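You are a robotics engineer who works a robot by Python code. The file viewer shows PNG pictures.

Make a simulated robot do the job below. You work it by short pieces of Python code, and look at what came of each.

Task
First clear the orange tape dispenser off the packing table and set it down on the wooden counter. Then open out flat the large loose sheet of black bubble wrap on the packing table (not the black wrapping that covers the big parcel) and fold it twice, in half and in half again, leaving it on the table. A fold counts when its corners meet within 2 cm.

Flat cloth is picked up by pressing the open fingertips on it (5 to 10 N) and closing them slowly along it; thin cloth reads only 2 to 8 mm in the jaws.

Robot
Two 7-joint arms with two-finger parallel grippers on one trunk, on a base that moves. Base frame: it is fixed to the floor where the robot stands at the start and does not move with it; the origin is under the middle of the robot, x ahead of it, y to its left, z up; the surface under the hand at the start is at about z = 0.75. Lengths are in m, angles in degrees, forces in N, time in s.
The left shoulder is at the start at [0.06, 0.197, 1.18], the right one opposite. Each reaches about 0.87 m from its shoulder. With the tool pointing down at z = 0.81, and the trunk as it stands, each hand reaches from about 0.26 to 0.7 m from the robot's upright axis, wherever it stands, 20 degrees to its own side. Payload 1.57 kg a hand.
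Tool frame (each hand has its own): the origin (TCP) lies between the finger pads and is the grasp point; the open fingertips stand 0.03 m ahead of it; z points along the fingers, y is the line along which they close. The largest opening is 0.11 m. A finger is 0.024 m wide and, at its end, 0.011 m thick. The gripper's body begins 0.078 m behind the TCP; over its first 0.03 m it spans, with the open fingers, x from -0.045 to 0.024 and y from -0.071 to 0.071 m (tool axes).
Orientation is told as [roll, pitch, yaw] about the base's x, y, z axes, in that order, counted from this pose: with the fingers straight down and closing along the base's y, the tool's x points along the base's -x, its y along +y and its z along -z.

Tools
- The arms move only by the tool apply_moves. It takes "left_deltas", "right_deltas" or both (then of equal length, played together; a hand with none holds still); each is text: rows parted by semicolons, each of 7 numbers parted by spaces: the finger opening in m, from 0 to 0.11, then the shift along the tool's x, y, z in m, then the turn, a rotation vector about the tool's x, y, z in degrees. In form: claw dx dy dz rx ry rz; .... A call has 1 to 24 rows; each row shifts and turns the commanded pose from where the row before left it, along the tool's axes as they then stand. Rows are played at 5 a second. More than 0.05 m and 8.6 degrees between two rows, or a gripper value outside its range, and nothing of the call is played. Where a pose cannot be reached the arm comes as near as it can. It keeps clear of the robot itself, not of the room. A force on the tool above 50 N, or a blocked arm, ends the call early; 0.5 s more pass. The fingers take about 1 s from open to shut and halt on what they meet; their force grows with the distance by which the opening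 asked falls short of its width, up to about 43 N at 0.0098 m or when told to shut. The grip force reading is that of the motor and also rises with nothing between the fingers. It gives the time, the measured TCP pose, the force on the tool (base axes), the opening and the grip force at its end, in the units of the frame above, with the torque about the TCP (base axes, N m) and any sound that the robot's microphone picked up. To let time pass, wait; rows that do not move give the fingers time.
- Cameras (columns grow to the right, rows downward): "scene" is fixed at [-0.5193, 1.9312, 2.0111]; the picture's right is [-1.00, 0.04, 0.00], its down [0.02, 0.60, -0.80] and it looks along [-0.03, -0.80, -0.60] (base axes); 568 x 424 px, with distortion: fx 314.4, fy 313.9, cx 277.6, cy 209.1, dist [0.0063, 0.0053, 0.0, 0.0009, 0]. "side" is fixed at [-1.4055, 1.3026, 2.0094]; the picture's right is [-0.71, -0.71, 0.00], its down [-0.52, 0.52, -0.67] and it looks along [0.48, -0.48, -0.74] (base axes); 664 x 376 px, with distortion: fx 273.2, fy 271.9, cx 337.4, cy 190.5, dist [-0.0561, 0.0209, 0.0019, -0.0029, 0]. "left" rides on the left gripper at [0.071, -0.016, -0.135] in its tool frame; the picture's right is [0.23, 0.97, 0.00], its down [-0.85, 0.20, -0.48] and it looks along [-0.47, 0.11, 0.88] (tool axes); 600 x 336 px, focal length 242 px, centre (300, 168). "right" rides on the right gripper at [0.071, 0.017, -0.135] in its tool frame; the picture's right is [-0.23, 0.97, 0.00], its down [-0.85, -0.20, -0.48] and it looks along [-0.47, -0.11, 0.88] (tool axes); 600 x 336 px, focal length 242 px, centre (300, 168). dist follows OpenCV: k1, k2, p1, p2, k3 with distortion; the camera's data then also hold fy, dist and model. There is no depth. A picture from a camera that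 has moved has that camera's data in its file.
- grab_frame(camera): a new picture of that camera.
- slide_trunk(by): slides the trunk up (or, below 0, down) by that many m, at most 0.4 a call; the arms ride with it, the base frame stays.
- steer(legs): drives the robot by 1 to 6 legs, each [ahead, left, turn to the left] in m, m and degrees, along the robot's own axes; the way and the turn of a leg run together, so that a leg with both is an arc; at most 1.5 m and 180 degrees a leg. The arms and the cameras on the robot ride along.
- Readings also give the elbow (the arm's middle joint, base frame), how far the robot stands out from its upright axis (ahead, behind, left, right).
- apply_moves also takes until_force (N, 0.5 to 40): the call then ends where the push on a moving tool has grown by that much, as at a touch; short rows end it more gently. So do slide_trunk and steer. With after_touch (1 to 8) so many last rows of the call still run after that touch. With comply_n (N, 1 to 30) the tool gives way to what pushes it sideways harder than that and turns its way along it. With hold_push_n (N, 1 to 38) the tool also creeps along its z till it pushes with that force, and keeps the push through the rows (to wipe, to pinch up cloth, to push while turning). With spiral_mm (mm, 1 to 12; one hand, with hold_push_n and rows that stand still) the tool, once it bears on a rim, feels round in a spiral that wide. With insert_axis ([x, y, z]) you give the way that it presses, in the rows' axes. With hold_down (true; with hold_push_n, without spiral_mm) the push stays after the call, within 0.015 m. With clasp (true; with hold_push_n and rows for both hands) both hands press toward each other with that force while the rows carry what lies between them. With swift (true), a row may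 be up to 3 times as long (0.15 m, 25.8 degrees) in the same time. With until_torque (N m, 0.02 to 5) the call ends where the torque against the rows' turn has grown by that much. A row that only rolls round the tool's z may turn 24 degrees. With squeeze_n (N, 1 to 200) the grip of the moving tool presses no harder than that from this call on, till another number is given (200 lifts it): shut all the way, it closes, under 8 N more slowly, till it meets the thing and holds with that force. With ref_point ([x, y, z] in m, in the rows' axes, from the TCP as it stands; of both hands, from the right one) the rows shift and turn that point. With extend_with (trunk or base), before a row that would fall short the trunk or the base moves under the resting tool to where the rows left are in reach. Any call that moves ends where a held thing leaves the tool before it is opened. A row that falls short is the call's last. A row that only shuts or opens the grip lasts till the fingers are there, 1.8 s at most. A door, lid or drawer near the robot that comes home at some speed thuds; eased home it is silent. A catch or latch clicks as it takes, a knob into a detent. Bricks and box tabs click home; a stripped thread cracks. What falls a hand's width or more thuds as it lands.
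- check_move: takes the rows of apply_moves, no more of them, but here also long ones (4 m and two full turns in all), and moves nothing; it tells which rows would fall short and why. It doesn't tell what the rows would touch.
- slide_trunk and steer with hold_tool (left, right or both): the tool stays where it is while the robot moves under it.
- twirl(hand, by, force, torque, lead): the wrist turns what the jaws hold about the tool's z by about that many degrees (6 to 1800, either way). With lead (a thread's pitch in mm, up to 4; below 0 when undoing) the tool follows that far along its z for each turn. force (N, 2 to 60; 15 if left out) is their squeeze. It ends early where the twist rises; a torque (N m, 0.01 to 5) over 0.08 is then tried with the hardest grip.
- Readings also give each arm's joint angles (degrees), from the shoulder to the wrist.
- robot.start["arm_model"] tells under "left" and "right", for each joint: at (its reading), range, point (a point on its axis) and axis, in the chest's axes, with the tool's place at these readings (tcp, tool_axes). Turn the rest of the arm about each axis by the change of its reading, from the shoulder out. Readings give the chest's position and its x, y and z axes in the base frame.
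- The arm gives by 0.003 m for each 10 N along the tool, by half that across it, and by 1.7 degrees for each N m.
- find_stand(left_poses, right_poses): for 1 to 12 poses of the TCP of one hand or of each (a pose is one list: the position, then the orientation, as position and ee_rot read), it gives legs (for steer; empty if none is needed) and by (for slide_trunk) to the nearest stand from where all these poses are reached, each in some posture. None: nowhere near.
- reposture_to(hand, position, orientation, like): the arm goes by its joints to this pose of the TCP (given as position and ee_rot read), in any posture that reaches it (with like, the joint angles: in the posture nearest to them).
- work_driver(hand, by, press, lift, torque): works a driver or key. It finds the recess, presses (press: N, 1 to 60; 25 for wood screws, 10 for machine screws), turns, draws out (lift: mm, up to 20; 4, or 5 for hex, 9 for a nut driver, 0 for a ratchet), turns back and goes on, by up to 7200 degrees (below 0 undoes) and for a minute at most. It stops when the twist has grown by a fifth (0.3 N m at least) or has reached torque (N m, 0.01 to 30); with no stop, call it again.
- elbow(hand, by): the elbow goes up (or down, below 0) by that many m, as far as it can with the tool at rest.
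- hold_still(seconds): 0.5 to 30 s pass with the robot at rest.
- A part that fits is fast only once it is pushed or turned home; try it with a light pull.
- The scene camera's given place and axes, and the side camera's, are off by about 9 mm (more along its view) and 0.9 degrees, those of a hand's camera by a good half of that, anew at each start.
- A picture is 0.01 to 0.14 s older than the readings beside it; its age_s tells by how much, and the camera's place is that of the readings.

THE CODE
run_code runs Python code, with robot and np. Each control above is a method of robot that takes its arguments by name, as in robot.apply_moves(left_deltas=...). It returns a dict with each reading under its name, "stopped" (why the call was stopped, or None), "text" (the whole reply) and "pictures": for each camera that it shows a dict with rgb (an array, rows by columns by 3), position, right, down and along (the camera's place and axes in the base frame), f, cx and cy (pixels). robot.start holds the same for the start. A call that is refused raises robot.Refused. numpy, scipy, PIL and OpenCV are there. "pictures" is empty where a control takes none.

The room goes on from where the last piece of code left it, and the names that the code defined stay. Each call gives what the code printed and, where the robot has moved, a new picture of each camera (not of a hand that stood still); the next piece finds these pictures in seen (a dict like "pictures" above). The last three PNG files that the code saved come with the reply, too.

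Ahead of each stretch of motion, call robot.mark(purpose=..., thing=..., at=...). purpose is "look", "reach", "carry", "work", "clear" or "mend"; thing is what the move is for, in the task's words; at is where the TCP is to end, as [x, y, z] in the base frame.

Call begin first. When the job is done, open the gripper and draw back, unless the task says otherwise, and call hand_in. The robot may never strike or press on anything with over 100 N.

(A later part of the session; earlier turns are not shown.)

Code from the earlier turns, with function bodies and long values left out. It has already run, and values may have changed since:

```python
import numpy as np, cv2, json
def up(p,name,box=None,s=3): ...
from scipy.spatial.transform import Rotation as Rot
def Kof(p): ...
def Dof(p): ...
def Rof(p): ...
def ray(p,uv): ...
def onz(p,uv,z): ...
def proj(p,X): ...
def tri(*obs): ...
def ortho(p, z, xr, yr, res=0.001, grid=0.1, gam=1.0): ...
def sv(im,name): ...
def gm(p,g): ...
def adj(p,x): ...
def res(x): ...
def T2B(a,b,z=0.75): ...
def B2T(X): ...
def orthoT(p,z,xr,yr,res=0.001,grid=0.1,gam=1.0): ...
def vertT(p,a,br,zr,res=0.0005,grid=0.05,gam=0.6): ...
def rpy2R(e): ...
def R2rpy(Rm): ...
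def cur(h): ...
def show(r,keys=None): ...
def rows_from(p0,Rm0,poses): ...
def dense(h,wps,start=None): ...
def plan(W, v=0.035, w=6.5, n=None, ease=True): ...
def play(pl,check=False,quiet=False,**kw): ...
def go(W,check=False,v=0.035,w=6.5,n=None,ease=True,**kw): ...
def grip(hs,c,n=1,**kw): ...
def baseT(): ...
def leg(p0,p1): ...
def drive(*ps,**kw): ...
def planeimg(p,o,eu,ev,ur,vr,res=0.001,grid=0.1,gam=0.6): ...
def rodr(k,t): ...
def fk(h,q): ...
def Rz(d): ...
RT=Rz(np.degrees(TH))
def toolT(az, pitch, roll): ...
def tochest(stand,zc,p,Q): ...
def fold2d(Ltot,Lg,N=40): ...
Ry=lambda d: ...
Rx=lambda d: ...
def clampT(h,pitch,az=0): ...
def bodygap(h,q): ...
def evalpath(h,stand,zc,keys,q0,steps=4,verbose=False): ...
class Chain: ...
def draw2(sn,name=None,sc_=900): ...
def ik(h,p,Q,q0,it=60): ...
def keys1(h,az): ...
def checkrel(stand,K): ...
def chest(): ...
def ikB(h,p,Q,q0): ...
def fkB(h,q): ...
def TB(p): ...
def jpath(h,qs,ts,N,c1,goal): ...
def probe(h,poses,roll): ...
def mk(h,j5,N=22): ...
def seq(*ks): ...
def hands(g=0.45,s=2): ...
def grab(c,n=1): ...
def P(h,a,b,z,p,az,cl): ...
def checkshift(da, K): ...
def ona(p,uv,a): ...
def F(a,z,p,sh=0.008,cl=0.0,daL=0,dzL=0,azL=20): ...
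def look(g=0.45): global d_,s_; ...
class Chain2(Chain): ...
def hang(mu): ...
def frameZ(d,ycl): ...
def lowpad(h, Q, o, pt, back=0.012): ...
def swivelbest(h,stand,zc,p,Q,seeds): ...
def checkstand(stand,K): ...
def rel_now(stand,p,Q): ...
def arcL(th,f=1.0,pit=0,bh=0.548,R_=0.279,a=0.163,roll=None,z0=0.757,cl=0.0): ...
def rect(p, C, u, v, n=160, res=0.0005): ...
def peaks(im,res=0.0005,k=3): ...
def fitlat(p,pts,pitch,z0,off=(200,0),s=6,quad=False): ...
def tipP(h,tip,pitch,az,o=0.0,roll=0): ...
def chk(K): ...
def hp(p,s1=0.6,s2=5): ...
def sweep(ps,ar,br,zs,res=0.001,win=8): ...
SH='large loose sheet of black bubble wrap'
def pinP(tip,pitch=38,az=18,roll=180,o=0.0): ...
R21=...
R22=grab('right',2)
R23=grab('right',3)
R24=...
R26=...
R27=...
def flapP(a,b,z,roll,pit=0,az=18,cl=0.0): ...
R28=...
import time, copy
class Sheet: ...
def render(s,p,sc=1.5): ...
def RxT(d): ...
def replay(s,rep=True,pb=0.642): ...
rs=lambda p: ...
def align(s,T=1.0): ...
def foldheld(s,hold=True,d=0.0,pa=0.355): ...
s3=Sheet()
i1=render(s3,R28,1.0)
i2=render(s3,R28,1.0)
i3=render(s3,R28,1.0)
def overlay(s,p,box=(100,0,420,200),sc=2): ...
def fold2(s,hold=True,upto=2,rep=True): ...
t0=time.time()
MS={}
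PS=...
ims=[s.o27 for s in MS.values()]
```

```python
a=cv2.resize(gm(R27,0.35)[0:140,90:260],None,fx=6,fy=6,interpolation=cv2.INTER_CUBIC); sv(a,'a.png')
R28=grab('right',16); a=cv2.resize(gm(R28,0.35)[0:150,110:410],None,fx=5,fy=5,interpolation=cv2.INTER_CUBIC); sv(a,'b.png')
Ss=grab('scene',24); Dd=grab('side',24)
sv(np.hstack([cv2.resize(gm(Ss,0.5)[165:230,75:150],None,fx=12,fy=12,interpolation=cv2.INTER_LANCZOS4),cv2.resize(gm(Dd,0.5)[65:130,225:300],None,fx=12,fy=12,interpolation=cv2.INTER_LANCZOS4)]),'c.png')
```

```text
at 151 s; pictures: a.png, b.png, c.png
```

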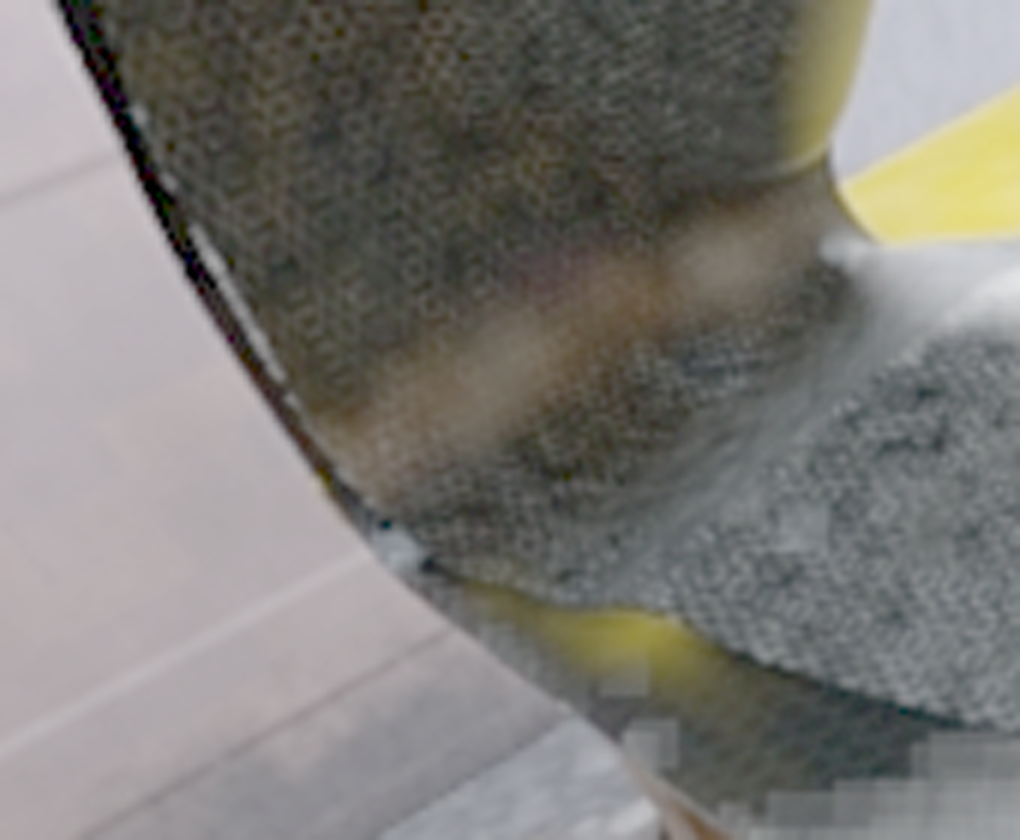

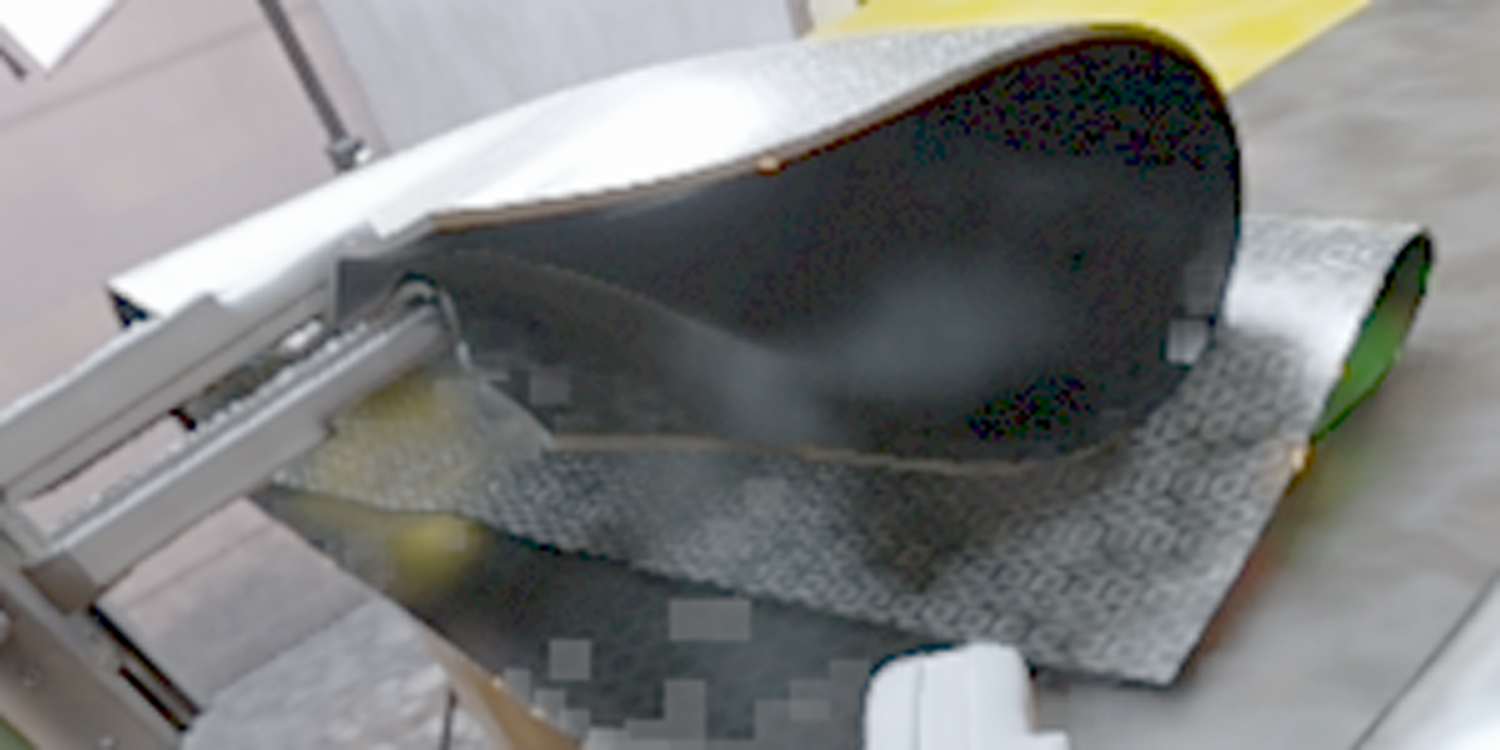

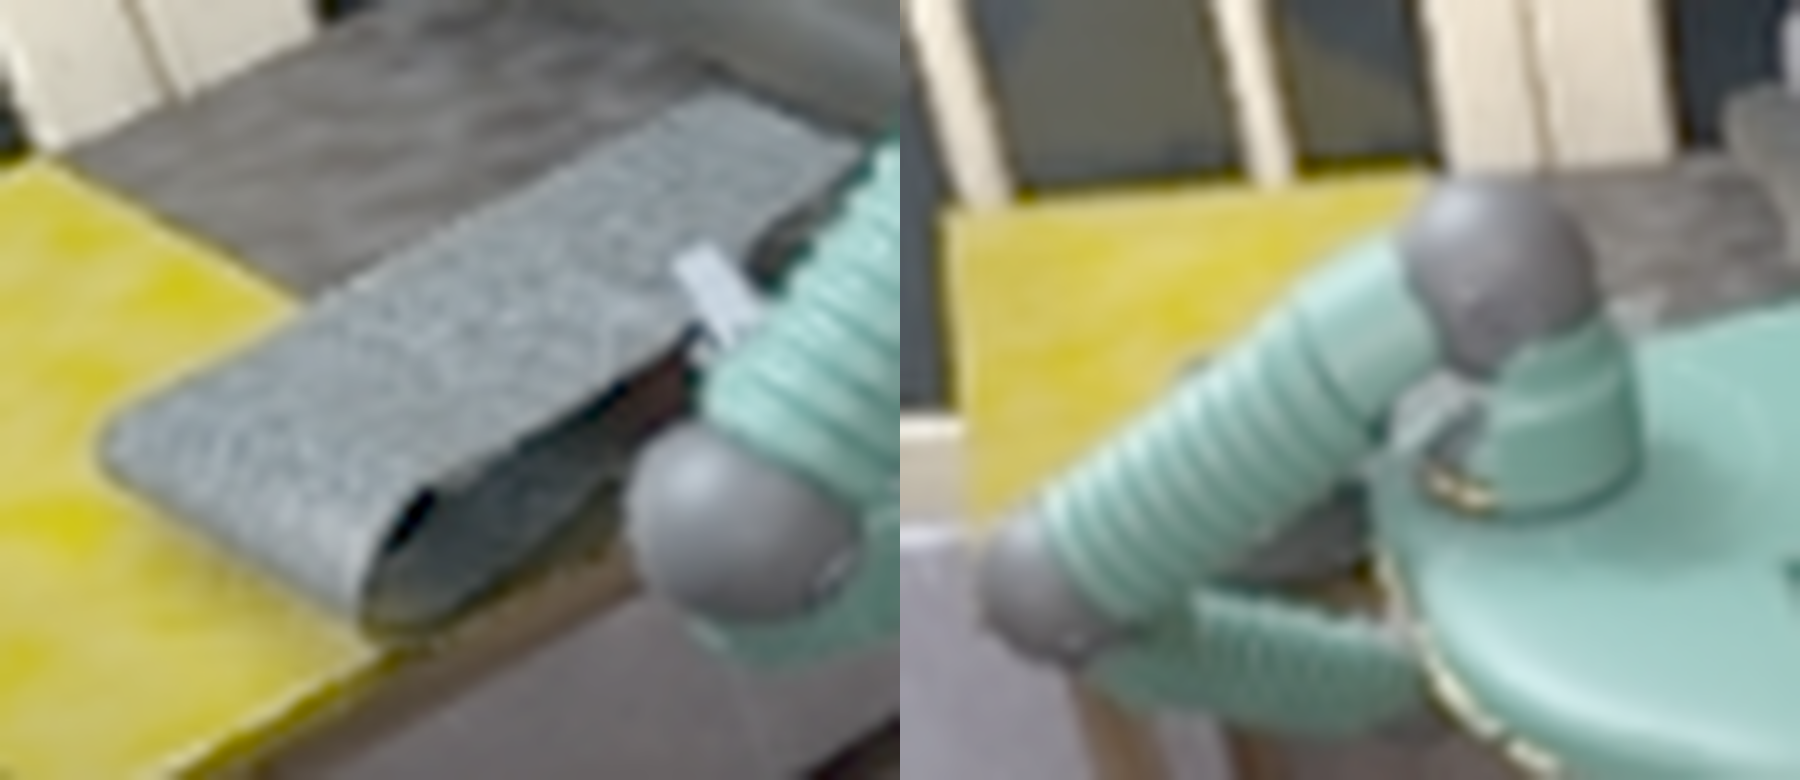

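```python
class Tri(Sheet):
    def __init__(s,pat='alt',**kw):
        super().__init__(G=0.,**kw); I,J=np.meshgrid(np.arange(s.nu-1),np.arange(s.nv-1),indexing='ij')
        s.mk=((I+J)%2==0)*1.0 if pat=='alt' else (np.ones(I.shape) if pat=='uni' else np.zeros(I.shape))
        N=np.arange(s.N).reshape(s.nu,s.nv); a,b,c,d=N[:-1,:-1].ravel(),N[1:,:-1].ravel(),N[1:,1:].ravel(),N[:-1,1:].ravel(); m=s.mk.ravel()[:,None]>0
        s.T=np.r_[np.where(m,np.c_[a,b,c],np.c_[a,b,d]),np.where(m,np.c_[a,c,d],np.c_[b,c,d])]; s.TUV=s.UV[s.T].mean(1); s.hd=np.hypot(s.hu,s.hv); s.dt*=0.85
    def internal(s):
        F=super().internal(); X=s.X
        e=X[:,1:,1:]-X[:,:-1,:-1]; g=e*(s.Y*(1-s.hd/np.sqrt((e*e).sum(0)))*s.mk); F[:,1:,1:]-=g; F[:,:-1,:-1]+=g
        e=X[:,1:,:-1]-X[:,:-1,1:]; g=e*(s.Y*(1-s.hd/np.sqrt((e*e).sum(0)))*(1-s.mk)); F[:,1:,:-1]-=g; F[:,:-1,1:]+=g
        return F
def finish(s):
    s.move(0.4,L=s.tp(0.172,0.366,0.775,180)); s.run(0.5); s.rep('  down')
    del s.grips['L']; s.run(0.6); s.grips={}; s.run(0.8); s.rep('  all rel'); s.oF=overlay(s,R28)
t0=time.time(); ims=[]; ims2=[]
PS=dict(A=lambda:Tri('alt',nu=25,nv=15,Y=150,mus=0.5),B=lambda:Tri('uni',nu=25,nv=15,Y=150,mus=0.5),C=lambda:Sheet(nu=31,nv=19,Y=300,G=150,mus=0.35,diag=100))
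for nm,f in PS.items():
    print(nm); s=f(); fold2(s,hold=False); MS[nm]=s; ims.append(s.o28); s=f(); fold2(s,hold=True,rep=False); MS[nm+'h']=copy.deepcopy(s); finish(s); ims2.append(s.oF)
sv(np.vstack([np.hstack(ims),np.hstack(ims2)]),'a.png'); print(time.time()-t0)
```

```text
A
112 [ 0.181  0.258 -0.   ] [0.216 0.244 0.005] [0.18  0.449 0.294] [0.191 0.458 0.308] max d 0.373 v 0.1520 {'L': [-0.002, -0.022, 0.129], '1': [0.01, 0.024, -0.0]}
160 [ 0.18   0.259 -0.   ] [0.281 0.218 0.003] [0.173 0.289 0.093] [0.178 0.288 0.11 ] max d 0.164 v 0.4500 {'L': [0.014, -0.009, 0.063], '1': [-0.005, 0.005, -0.001]}
  down [ 0.18   0.259 -0.   ] [0.18  0.259 0.004] [0.175 0.26  0.009] [0.178 0.26  0.014] max d 0.014 v 0.0808 {'L': [-0.003, -0.018, 0.018], '1': [0.022, -0.015, -0.001], '2': [-0.005, 0.034, 0.006]}
  all rel [ 0.18   0.259 -0.   ] [0.181 0.258 0.004] [0.176 0.258 0.009] [0.177 0.266 0.013] max d 0.016 v 0.0023 {}
B
112 [ 0.184  0.259 -0.   ] [0.209 0.249 0.004] [0.188 0.457 0.31 ] [0.191 0.463 0.314] max d 0.378 v 0.0390 {'L': [0.015, -0.01, 0.105], '1': [0.009, 0.011, -0.0]}
160 [ 0.183  0.259 -0.   ] [0.227 0.239 0.004] [0.181 0.286 0.109] [0.181 0.288 0.117] max d 0.131 v 0.2348 {'L': [0.035, -0.009, 0.061], '1': [-0.004, -0.01, -0.001]}
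  down [ 0.183  0.259 -0.   ] [0.183 0.259 0.004] [0.174 0.259 0.009] [0.176 0.26  0.014] max d 0.015 v 0.0418 {'L': [-0.001, -0.002, 0.019], '1': [0.03, -0.027, -0.002], '2': [-0.008, 0.039, 0.007]}
  all rel [ 0.183  0.259 -0.   ] [0.184 0.257 0.004] [0.176 0.256 0.009] [0.155 0.275 0.013] max d 0.036 v 0.0033 {}
C
112 [ 0.179  0.259 -0.   ] [0.24  0.236 0.004] [0.19  0.451 0.303] [0.195 0.483 0.33 ] max d 0.411 v 0.0900 {'L': [0.008, -0.031, 0.127], '1': [0.024, -0.001, -0.001]}
160 [ 0.179  0.259 -0.   ] [0.251 0.228 0.004] [0.179 0.286 0.101] [0.18  0.287 0.109] max d 0.140 v 0.3536 {'L': [0.004, -0.03, 0.08], '1': [0.018, 0.014, -0.001]}
  down [ 0.179  0.259 -0.   ] [0.179 0.259 0.005] [0.175 0.26  0.009] [0.181 0.259 0.014] max d 0.014 v 0.2412 {'L': [-0.003, -0.054, 0.009], '1': [0.088, 0.05, -0.001], '2': [-0.072, -0.015, 0.011]}
  all rel [ 0.178  0.259 -0.   ] [0.195 0.249 0.004] [0.182 0.269 0.009] [0.147 0.302 0.003] max d 0.071 v 0.0045 {}
144.4203929901123
at 151 s; pictures: a.png
```

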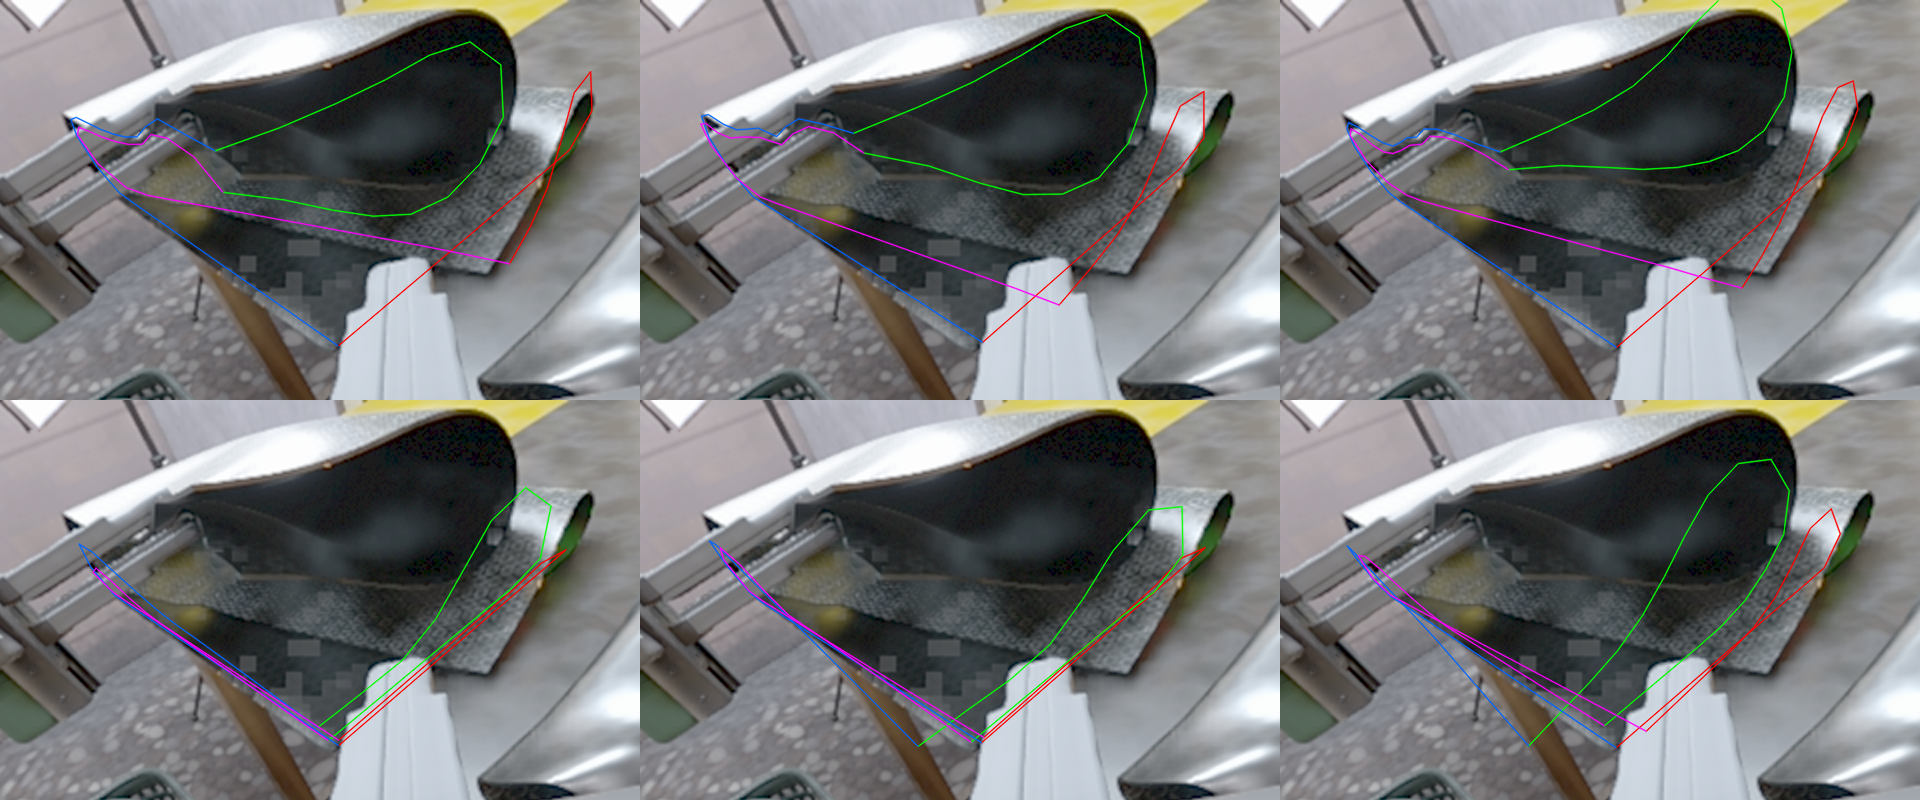

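```python
t0=time.time()
def pull(s,pin=False,mut=0.35):
    s.mut=mut
    if not pin: del s.grips['1']
    s.run(0.2); s.rep(' start'); nv=s.nv
    s.grab('2',[(0,nv-2),(0,nv-3),(1,nv-2),(1,nv-3)]); g=s.grips['2']; c=s.corners(); e=s.X[:,3,-1]-s.X[:,0,-1]; ang=np.arctan2(-e[0],e[1])
    R=Rot.from_euler('z',-ang).as_matrix(); tgt=c[0]+[0,0,0.006]+R@(g['c']-c[1])
    s.move(1.2,**{'2':(tgt,R)}); s.run(0.4); s.rep(' pulled')
for nm in 'ABC':
    for pin in (False,True):
        s=copy.deepcopy(MS[nm]); print(nm,pin); pull(s,pin); MS[nm+'p'+str(int(pin))]=copy.deepcopy(s)
        if pin: s.grips.pop('2'); s.run(0.6); s.rep(' let go')
print(time.time()-t0)
```

```text
A False
 start [ 0.18   0.259 -0.   ] [0.282 0.218 0.003] [0.172 0.289 0.092] [0.178 0.288 0.109] max d 0.164 v 0.2918 {'L': [0.014, -0.01, 0.061]}
 pulled [ 0.16   0.272 -0.   ] [0.18  0.259 0.004] [0.171 0.292 0.118] [0.17  0.293 0.125] max d 0.127 v 0.2076 {'L': [0.005, -0.006, 0.073], '2': [-0.016, 0.003, 0.002]}
A True
 start [ 0.18   0.259 -0.   ] [0.281 0.218 0.003] [0.172 0.289 0.092] [0.178 0.288 0.109] max d 0.164 v 0.4461 {'L': [0.014, -0.01, 0.061], '1': [-0.006, 0.005, -0.001]}
 pulled [ 0.179  0.259 -0.   ] [0.18  0.258 0.005] [0.173 0.291 0.12 ] [0.172 0.293 0.128] max d 0.133 v 0.0490 {'L': [0.006, -0.002, 0.076], '1': [0.036, -0.034, -0.0], '2': [-0.039, 0.031, 0.001]}
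 let go [ 0.18   0.259 -0.   ] [0.193 0.251 0.004] [0.173 0.291 0.12 ] [0.172 0.293 0.127] max d 0.132 v 0.0176 {'L': [0.008, 0.007, 0.074], '1': [0.007, -0.016, -0.0]}
B False
 start [ 0.184  0.259 -0.   ] [0.227 0.239 0.004] [0.181 0.286 0.109] [0.181 0.288 0.117] max d 0.131 v 0.4977 {'L': [0.034, -0.009, 0.061]}
 pulled [ 0.163  0.272 -0.   ] [0.184 0.258 0.004] [0.177 0.287 0.111] [0.176 0.29  0.12 ] max d 0.122 v 0.3403 {'L': [0.015, -0.026, 0.064], '2': [-0.023, 0.02, 0.003]}
B True
 start [ 0.183  0.259 -0.   ] [0.227 0.239 0.004] [0.18  0.286 0.109] [0.181 0.288 0.117] max d 0.132 v 0.5192 {'L': [0.034, -0.009, 0.061], '1': [-0.004, -0.01, -0.001]}
 pulled [ 0.182  0.259 -0.   ] [0.184 0.257 0.005] [0.179 0.287 0.112] [0.178 0.289 0.118] max d 0.122 v 0.2331 {'L': [0.024, -0.011, 0.067], '1': [0.03, -0.063, -0.001], '2': [-0.033, 0.059, 0.004]}
 let go [ 0.183  0.259 -0.   ] [0.21  0.245 0.004] [0.179 0.287 0.113] [0.178 0.289 0.121] max d 0.128 v 0.0283 {'L': [0.019, -0.008, 0.066], '1': [-0.001, -0.002, -0.001]}
C False
 start [ 0.179  0.258 -0.   ] [0.251 0.228 0.003] [0.179 0.286 0.102] [0.18  0.287 0.109] max d 0.141 v 0.1939 {'L': [0.005, -0.029, 0.079]}
 pulled [ 0.158  0.268 -0.   ] [0.179 0.259 0.005] [0.177 0.287 0.107] [0.175 0.289 0.113] max d 0.116 v 0.0102 {'L': [0.02, -0.012, 0.069], '2': [-0.05, -0.01, -0.003]}
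C True
 start [ 0.179  0.259 -0.   ] [0.251 0.228 0.004] [0.179 0.286 0.101] [0.18  0.287 0.109] max d 0.141 v 0.3902 {'L': [0.003, -0.03, 0.079], '1': [0.018, 0.014, -0.001]}
 pulled [ 0.178  0.259 -0.   ] [0.179 0.259 0.005] [0.178 0.287 0.103] [0.177 0.288 0.111] max d 0.115 v 0.0122 {'L': [0.025, -0.013, 0.075], '1': [0.139, 0.085, -0.001], '2': [-0.143, -0.153, -0.009]}
 let go [ 0.179  0.259 -0.   ] [0.236 0.233 0.005] [0.178 0.287 0.104] [0.177 0.288 0.111] max d 0.134 v 0.0441 {'L': [0.021, -0.009, 0.075], '1': [0.017, 0.009, -0.001]}
54.926716566085815
at 151 s; pictures: none, as the robot has not moved
```

```python
t0=time.time()
def unfold(s,R=0.275):
    s.mut=0.4; s.grips.pop('1',None); tp=s.tp
    def d(tag):
        c=s.corners(); print('  ',tag,np.round(c[0],3),np.round(c[1]-c[0],3))
    d('start'); s.move(0.4,L=tp(0.18,0.455,0.925,143)); s.move(0.4,L=tp(0.18,0.534,0.987,123)); d('112')
    for th in (90,70,50,30):
        t=np.radians(th); s.move(0.45,L=tp(0.177,0.642+R*np.cos(t),0.757+R*np.sin(t),th*1.1)); s.run(0.2); d(th)
for nm in 'ABC':
    s=copy.deepcopy(MS[nm]); print(nm); unfold(s)
print(time.time()-t0)
```

```text
A
   start [ 0.18   0.259 -0.   ] [ 0.101 -0.04   0.003]
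   112 [0.18  0.259 0.002] [ 0.08  -0.032  0.002]
   90 [ 0.181  0.257 -0.   ] [ 0.074 -0.029  0.005]
   70 [ 0.183  0.256 -0.   ] [ 0.054 -0.02   0.003]
   50 [0.187 0.254 0.   ] [ 0.036 -0.011  0.008]
   30 [ 0.188  0.254 -0.   ] [0.003 0.002 0.004]
B
   start [ 0.183  0.259 -0.   ] [ 0.043 -0.019  0.004]
   112 [ 0.182  0.26  -0.   ] [ 0.044 -0.018  0.003]
   90 [ 0.183  0.26  -0.   ] [ 0.045 -0.018  0.003]
   70 [ 0.183  0.26  -0.   ] [ 0.043 -0.016  0.003]
   50 [ 0.187  0.257 -0.   ] [ 0.03  -0.008  0.004]
   30 [ 0.189  0.256 -0.   ] [ 0.017 -0.     0.004]
C
   start [ 0.179  0.259 -0.   ] [ 0.072 -0.031  0.004]
   112 [0.172 0.263 0.   ] [ 0.059 -0.026  0.005]
   90 [ 0.173  0.262 -0.   ] [ 0.052 -0.023  0.004]
   70 [ 0.177  0.259 -0.   ] [ 0.032 -0.013  0.004]
   50 [ 0.183  0.254 -0.   ] [ 0.021 -0.006  0.004]
   30 [ 0.184  0.254 -0.   ] [ 0.037 -0.002  0.004]
41.83168411254883
at 151 s; pictures: none, as the robot has not moved
```

```python
def mask(p):
    m=np.ones(p['rgb'].shape[:2],np.uint8)
    cv2.fillPoly(m,[np.array([(40,336),(82,298),(125,243),(255,218),(280,125),(318,125),(345,200),(480,178),(540,228),(600,290),(600,336)])],0)
    return m.astype(np.float32)
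def sweepN(ps,ar,br,zs,res=0.001,win=7):
    A=np.arange(ar[1],ar[0],-res);B=np.arange(br[1],br[0],-res);AA,BB=np.meshgrid(A,B,indexing='ij')
    H=[hp(p,0.8,4) for p in ps]; H=[h/np.sqrt(cv2.GaussianBlur(h*h,(0,0),6)+1e-4) for h in H]; Ms=[mask(p) for p in ps]; sc=[]
    for z in zs:
        X=T2B(AA.ravel(),BB.ravel(),np.full(AA.size,z)).T; W=[];M=[]
        for p,h,m in zip(ps,H,Ms):
            uv=(proj(p,X)-0.5).astype(np.float32); u,v=uv[:,0].reshape(AA.shape),uv[:,1].reshape(AA.shape)
            mm=cv2.remap(m,u,v,cv2.INTER_NEAREST); W.append(cv2.remap(h,u,v,cv2.INTER_LINEAR)*mm); M.append(mm)
        S1=sum(W);S2=sum(w*w for w in W);n=sum(M)
        sc.append(cv2.GaussianBlur(S1*S1-S2,(0,0),win)/(cv2.GaussianBlur(n*n-n,(0,0),win)+1.0))
    return A,B,np.array(sc)
zs=np.arange(0.745,0.87,0.0015)
A,B,sc=sweepN([R21,R22,R23,R27,R24,R26],(0.18,0.42),(0.04,0.19),zs)
Z=zs[sc.argmax(0)];C=sc.max(0)
print('      '+' '.join('%9.2f'%b for b in B[::15]))
for i in range(0,len(A),15): print('%.3f'%A[i],' '.join('%.3f/%3d'%(Z[i,j],100*C[i,j]) for j in range(0,len(B),15)))
# L2's right edge: intersect rays with vertical plane through corner
for uv in [(345,137),(355,117),(369,92),(376,74),(384,58),(394,46),(396,53),(390,72),(375,87)]:
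    print(uv,[np.round(B2T(onz(R28,uv,z))[:2],3).tolist() for z in (0.755,0.77,0.785,0.8,0.815)])
```

```text
0.19      0.17      0.16      0.14      0.13      0.11      0.10      0.08      0.07      0.05
0.420 0.812/ 14 0.814/ 20 0.820/ 21 0.818/ 38 0.818/ 24 0.784/ 19 0.761/ 47 0.761/ 44 0.802/ 35 0.778/ 28
0.405 0.812/ 12 0.751/  9 0.745/ 18 0.802/ 22 0.818/ 14 0.785/ 23 0.806/ 28 0.758/ 37 0.758/ 21 0.779/ 22
0.390 0.802/  8 0.842/ 10 0.745/ 29 0.833/ 16 0.838/ 23 0.826/ 14 0.752/ 22 0.785/ 24 0.814/ 21 0.761/ 16
0.375 0.845/ 12 0.845/ 14 0.751/ 30 0.832/ 16 0.824/ 15 0.752/ 22 0.841/ 23 0.817/ 22 0.815/ 25 0.761/ 12
0.360 0.856/ 15 0.758/ 13 0.758/ 24 0.833/ 10 0.824/ 20 0.761/ 28 0.752/ 15 0.754/ 22 0.752/ 24 0.755/ 30
0.345 0.850/ 12 0.832/  8 0.844/ 17 0.832/ 17 0.824/ 30 0.767/ 26 0.838/ 17 0.781/ 37 0.778/ 39 0.781/ 33
0.330 0.749/  7 0.859/ 12 0.853/ 12 0.823/ 15 0.803/ 24 0.773/ 34 0.836/ 18 0.776/ 30 0.773/ 27 0.797/ 33
0.315 0.860/ 26 0.862/ 10 0.764/ 13 0.761/ 14 0.806/ 48 0.754/ 16 0.752/ 14 0.772/ 14 0.772/ 17 0.770/ 25
0.300 0.862/ 16 0.865/ 13 0.799/  8 0.809/ 21 0.808/ 33 0.857/ 10 0.856/ 11 0.851/ 12 0.848/ 14 0.769/ 14
0.285 0.757/ 12 0.829/  4 0.745/ 10 0.812/ 28 0.823/ 17 0.820/ 12 0.754/ 13 0.769/ 12 0.848/  8 0.838/ 11
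0.270 0.790/  6 0.788/  4 0.859/  8 0.853/ 19 0.764/ 14 0.764/ 17 0.767/ 26 0.764/ 17 0.764/ 15 0.832/  7
0.255 0.788/  7 0.754/  2 0.776/  8 0.778/ 14 0.767/ 13 0.806/ 25 0.805/ 28 0.766/ 18 0.761/ 27 0.757/ 29
0.240 0.793/ 12 0.805/  7 0.803/ 11 0.745/ 15 0.772/  9 0.806/  6 0.802/ 14 0.793/ 21 0.791/ 23 0.790/ 12
0.225 0.830/  9 0.779/  9 0.824/ 10 0.821/ 15 0.791/ 11 0.793/ 17 0.809/  6 0.812/ 10 0.784/ 10 0.760/  9
0.210 0.808/ 10 0.778/ 11 0.778/ 20 0.788/  7 0.791/ 28 0.793/ 12 0.808/  4 0.868/  4 0.800/  4 0.829/  6
0.195 0.841/  9 0.829/ 12 0.778/ 18 0.785/ 21 0.788/ 13 0.824/  3 0.826/  3 0.868/  0 0.800/  0 0.829/  0
(345, 137) [[0.268, 0.222], [0.255, 0.21], [0.243, 0.199], [0.23, 0.187], [0.217, 0.175]]
(355, 117) [[0.304, 0.235], [0.288, 0.222], [0.272, 0.209], [0.257, 0.196], [0.241, 0.184]]
(369, 92) [[0.358, 0.252], [0.338, 0.238], [0.317, 0.224], [0.297, 0.209], [0.277, 0.195]]
(376, 74) [[0.402, 0.27], [0.378, 0.255], [0.354, 0.239], [0.331, 0.223], [0.307, 0.208]]
(384, 58) [[0.449, 0.287], [0.421, 0.27], [0.394, 0.253], [0.366, 0.236], [0.339, 0.219]]
(394, 46) [[0.491, 0.295], [0.46, 0.278], [0.429, 0.26], [0.398, 0.242], [0.367, 0.225]]
(396, 53) [[0.469, 0.279], [0.44, 0.263], [0.411, 0.246], [0.382, 0.23], [0.353, 0.214]]
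(390, 72) [[0.414, 0.255], [0.389, 0.241], [0.365, 0.226], [0.34, 0.212], [0.315, 0.198]]
(375, 87) [[0.372, 0.252], [0.35, 0.238], [0.329, 0.223], [0.308, 0.209], [0.286, 0.195]]
at 151 s; pictures: none, as the robot has not moved
```

```python
LC=np.array([-0.012,-0.011,0.03])
def pinC(pt,pitch,az,roll=180,o=0.0):
    Q=RT@toolT(az,pitch,roll); return (T2B(*pt)-Q@LC,Q,o)
def lc(): 
    p,Q=cur('right'); return B2T(p+Q@LC)
print(lc())
K=[pinC((0.245,0.218,0.808),38,43),pinC((0.300,0.2375,0.777),54,37)]
print(chk({'right':K+[pinC((0.3,0.2375,0.753),54,37),pinC((0.257,0.25,0.753),48,52),pinC((0.217,0.267,0.753),42,65)]}))
r=go({'right':K},check=True,v=0.022)
if 'every' in r['text']:
    robot.mark(purpose='mend',thing=SH,at=[float(x) for x in K[-1][0]])
    go({'right':K},v=0.022); R29=grab('right',4); im=gm(R29,0.45).copy()
    for z in (0.777,0.765,0.753):
        uv=proj(R29,T2B(0.3,0.2375,z))[0]; print(z,uv)
    up(im,'b.png',None,2.5); sv(orthoT(R29,0.76,(0.2,0.42),(0.12,0.4),0.0003,0.02,0.45),'a.png')
```

```text
[0.17368638 0.19570118 0.81107459]
every row is in reach
9 every row is in reach
t 153.1 stopped: None base [-0.1294, 0.2728, -25.4] chest z 1.1784
  left T [0.1754 0.3941 0.8473] rpy [100.0, -17.7, -145.4] F [-0.2, 0.6, 0.0] open 0.0057 gf 26.1 q [80.4, 116.4, 33.9, 105.8, -103.4, -54.5, -102.5]
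  right T [0.2991 0.226  0.8081] rpy [-0.4, 36.4, -179.3] F [0.5, -0.2, 0.3] open 0.0 gf 29.9 q [24.1, 78.5, 47.3, 105.3, 36.1, -33.4, 94.2]
   right joints allow a turn about the tool's z of: [130.0, -210.0]
0.777 [292.19836419 165.64284389]
0.765 [294.67598863 167.54034066]
0.753 [296.87664059 169.22571715]
at 153 s; pictures: scene, right, side, b.png, a.png
```

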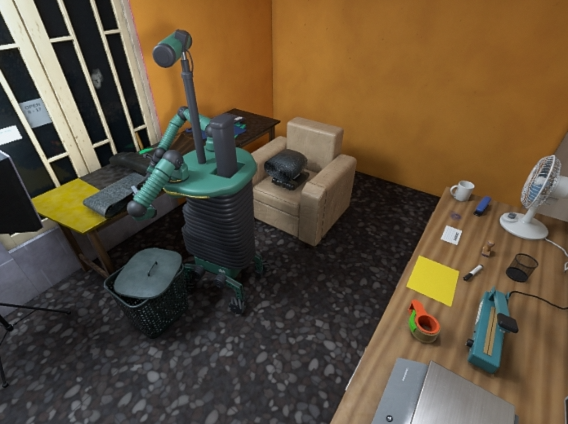

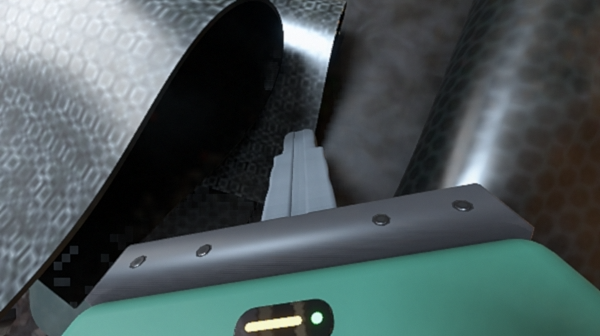

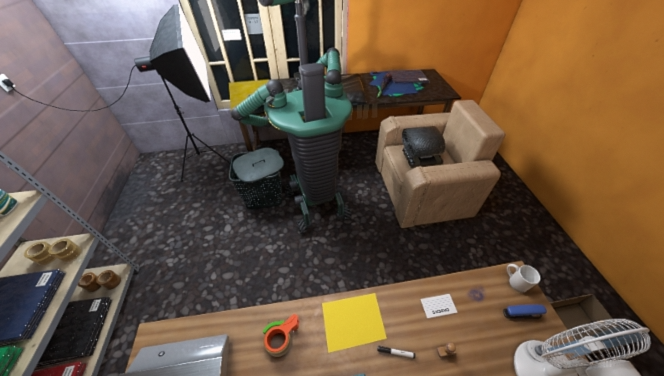

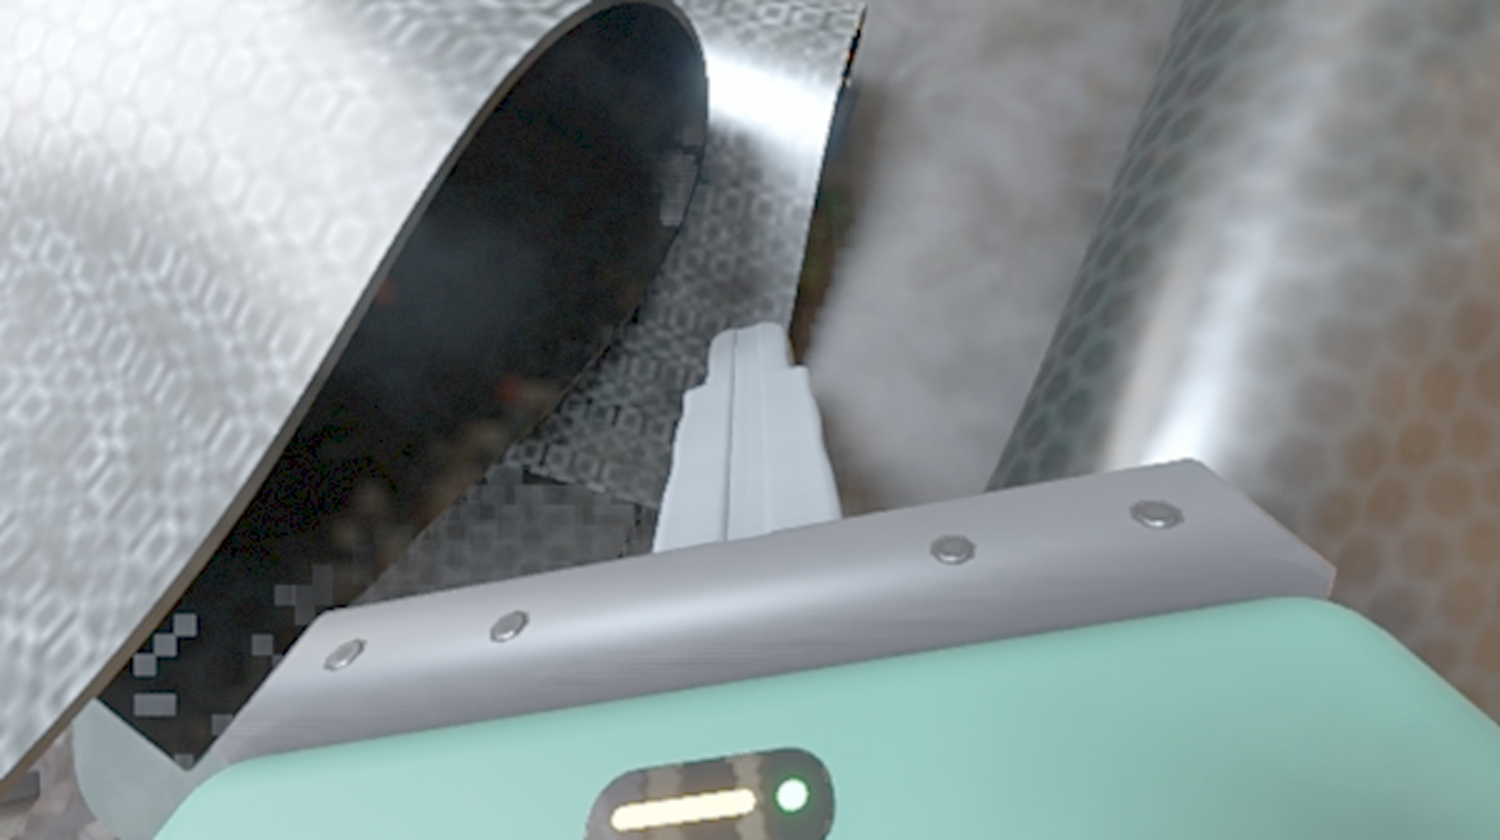

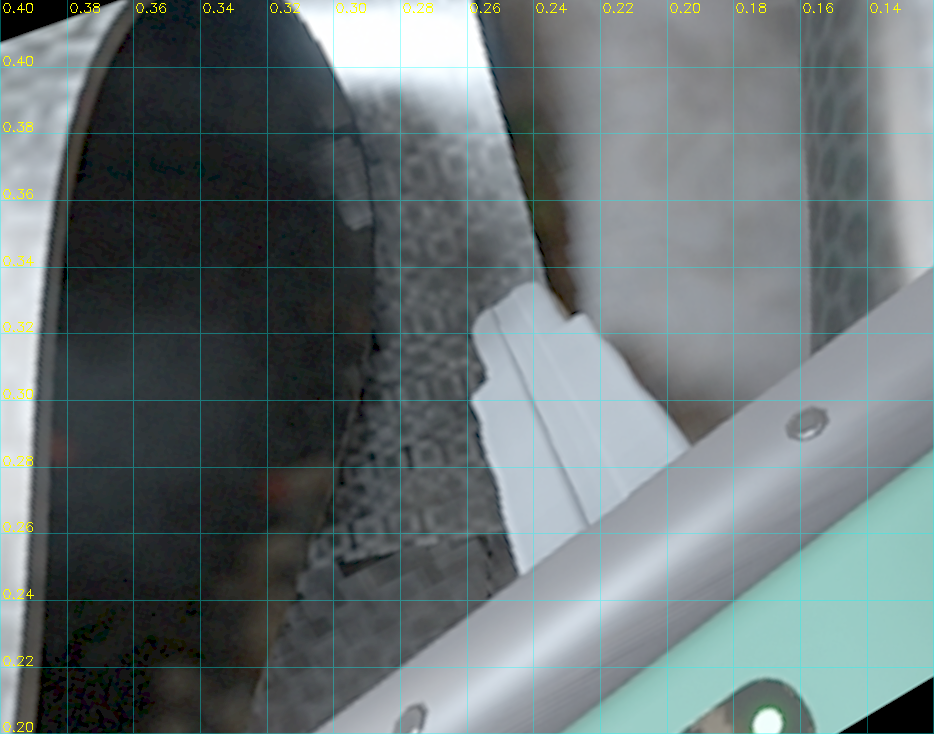

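```python
r=go({'right':[pinC((0.300,0.2395,0.766),54,37),pinC((0.300,0.2395,0.746),54,37)]},v=0.004,ease=False,until_force=2.5)
c=lc(); print(c); zc=c[2]
R30=grab('right',2); L30=grab('left',3)
if 0.748<zc<0.7565:
    Vx=np.array([0.40,0.645]); r0=c[:2]-Vx
    def arcpt(d): 
        t=np.radians(-d); return tuple(Vx+np.array([[np.cos(t),-np.sin(t)],[np.sin(t),np.cos(t)]])@r0)+(zc-0.0003,)
    K=[pinC(arcpt(4),50,46),pinC(arcpt(8),46,55)]; print(arcpt(4),arcpt(8),arcpt(12))
    go({'right':K},v=0.007,w=3); print(lc())
    R31=grab('right',4); L31=grab('left',4)
    sv(np.vstack([cv2.resize(gm(p,0.42),None,fx=2,fy=2,interpolation=cv2.INTER_CUBIC) for p in (R30,R31)]),'b.png')
    sv(np.vstack([cv2.resize(gm(p,0.42),None,fx=2,fy=2,interpolation=cv2.INTER_CUBIC) for p in (L30,L31)]),'c.png')
    sv(orthoT(R31,0.755,(0.14,0.36),(0.14,0.42),0.0003,0.02,0.4),'a.png')
```

```text
t 155.4 stopped: stopped in row 9 (right hand): the force on the tool changed by as much as was asked; the commanded pose now lies on the row's line, as far along as the tool got base [-0.1294, 0.2728, -25.4] chest z 1.1783
  left T [0.1754 0.3939 0.8474] rpy [100.0, -17.7, -145.4] F [0.2, 0.0, 0.5] open 0.0057 gf 26.0 q [80.4, 116.5, 33.9, 105.7, -103.4, -54.5, -102.5]
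  right T [0.3014 0.2258 0.7859] rpy [0.3, 35.5, -179.5] F [0.2, -0.1, 0.8] open 0.0 gf 30.0 q [22.7, 81.7, 46.3, 102.4, 35.0, -34.1, 94.2]
   right joints allow a turn about the tool's z of: [130.0, -210.0] | stopped in row 9 (right hand): the force on the tool changed by as much as was asked; the commanded pose now lies on the row's line, as far along as the tool got
[0.30103738 0.23910072 0.75446154]
(np.float64(0.272964340319647), np.float64(0.24699275091931588), np.float64(0.7541615442981061)) (np.float64(0.24551021058137013), np.float64(0.2568238362333622), np.float64(0.7541615442981061)) (np.float64(0.2188087395678815), np.float64(0.268546076797948), np.float64(0.7541615442981061))
t 158.1 stopped: None base [-0.1294, 0.2728, -25.4] chest z 1.18
  left T [0.1753 0.3936 0.8475] rpy [100.0, -17.7, -145.4] F [-0.5, -0.7, 0.4] open 0.0057 gf 25.6 q [80.4, 116.5, 33.9, 105.7, -103.4, -54.5, -102.5]
  right T [0.2474 0.2401 0.7828] rpy [-0.1, 44.2, -161.0] F [0.1, -0.1, 2.2] open 0.0 gf 29.5 q [33.6, 89.0, 48.1, 110.2, 9.5, -28.3, 90.5]
   right joints allow a turn about the tool's z of: [130.0, -210.0]
[0.24530319 0.2564584  0.7529405 ]
at 158 s; pictures: scene, right, side, b.png, c.png, a.png
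```

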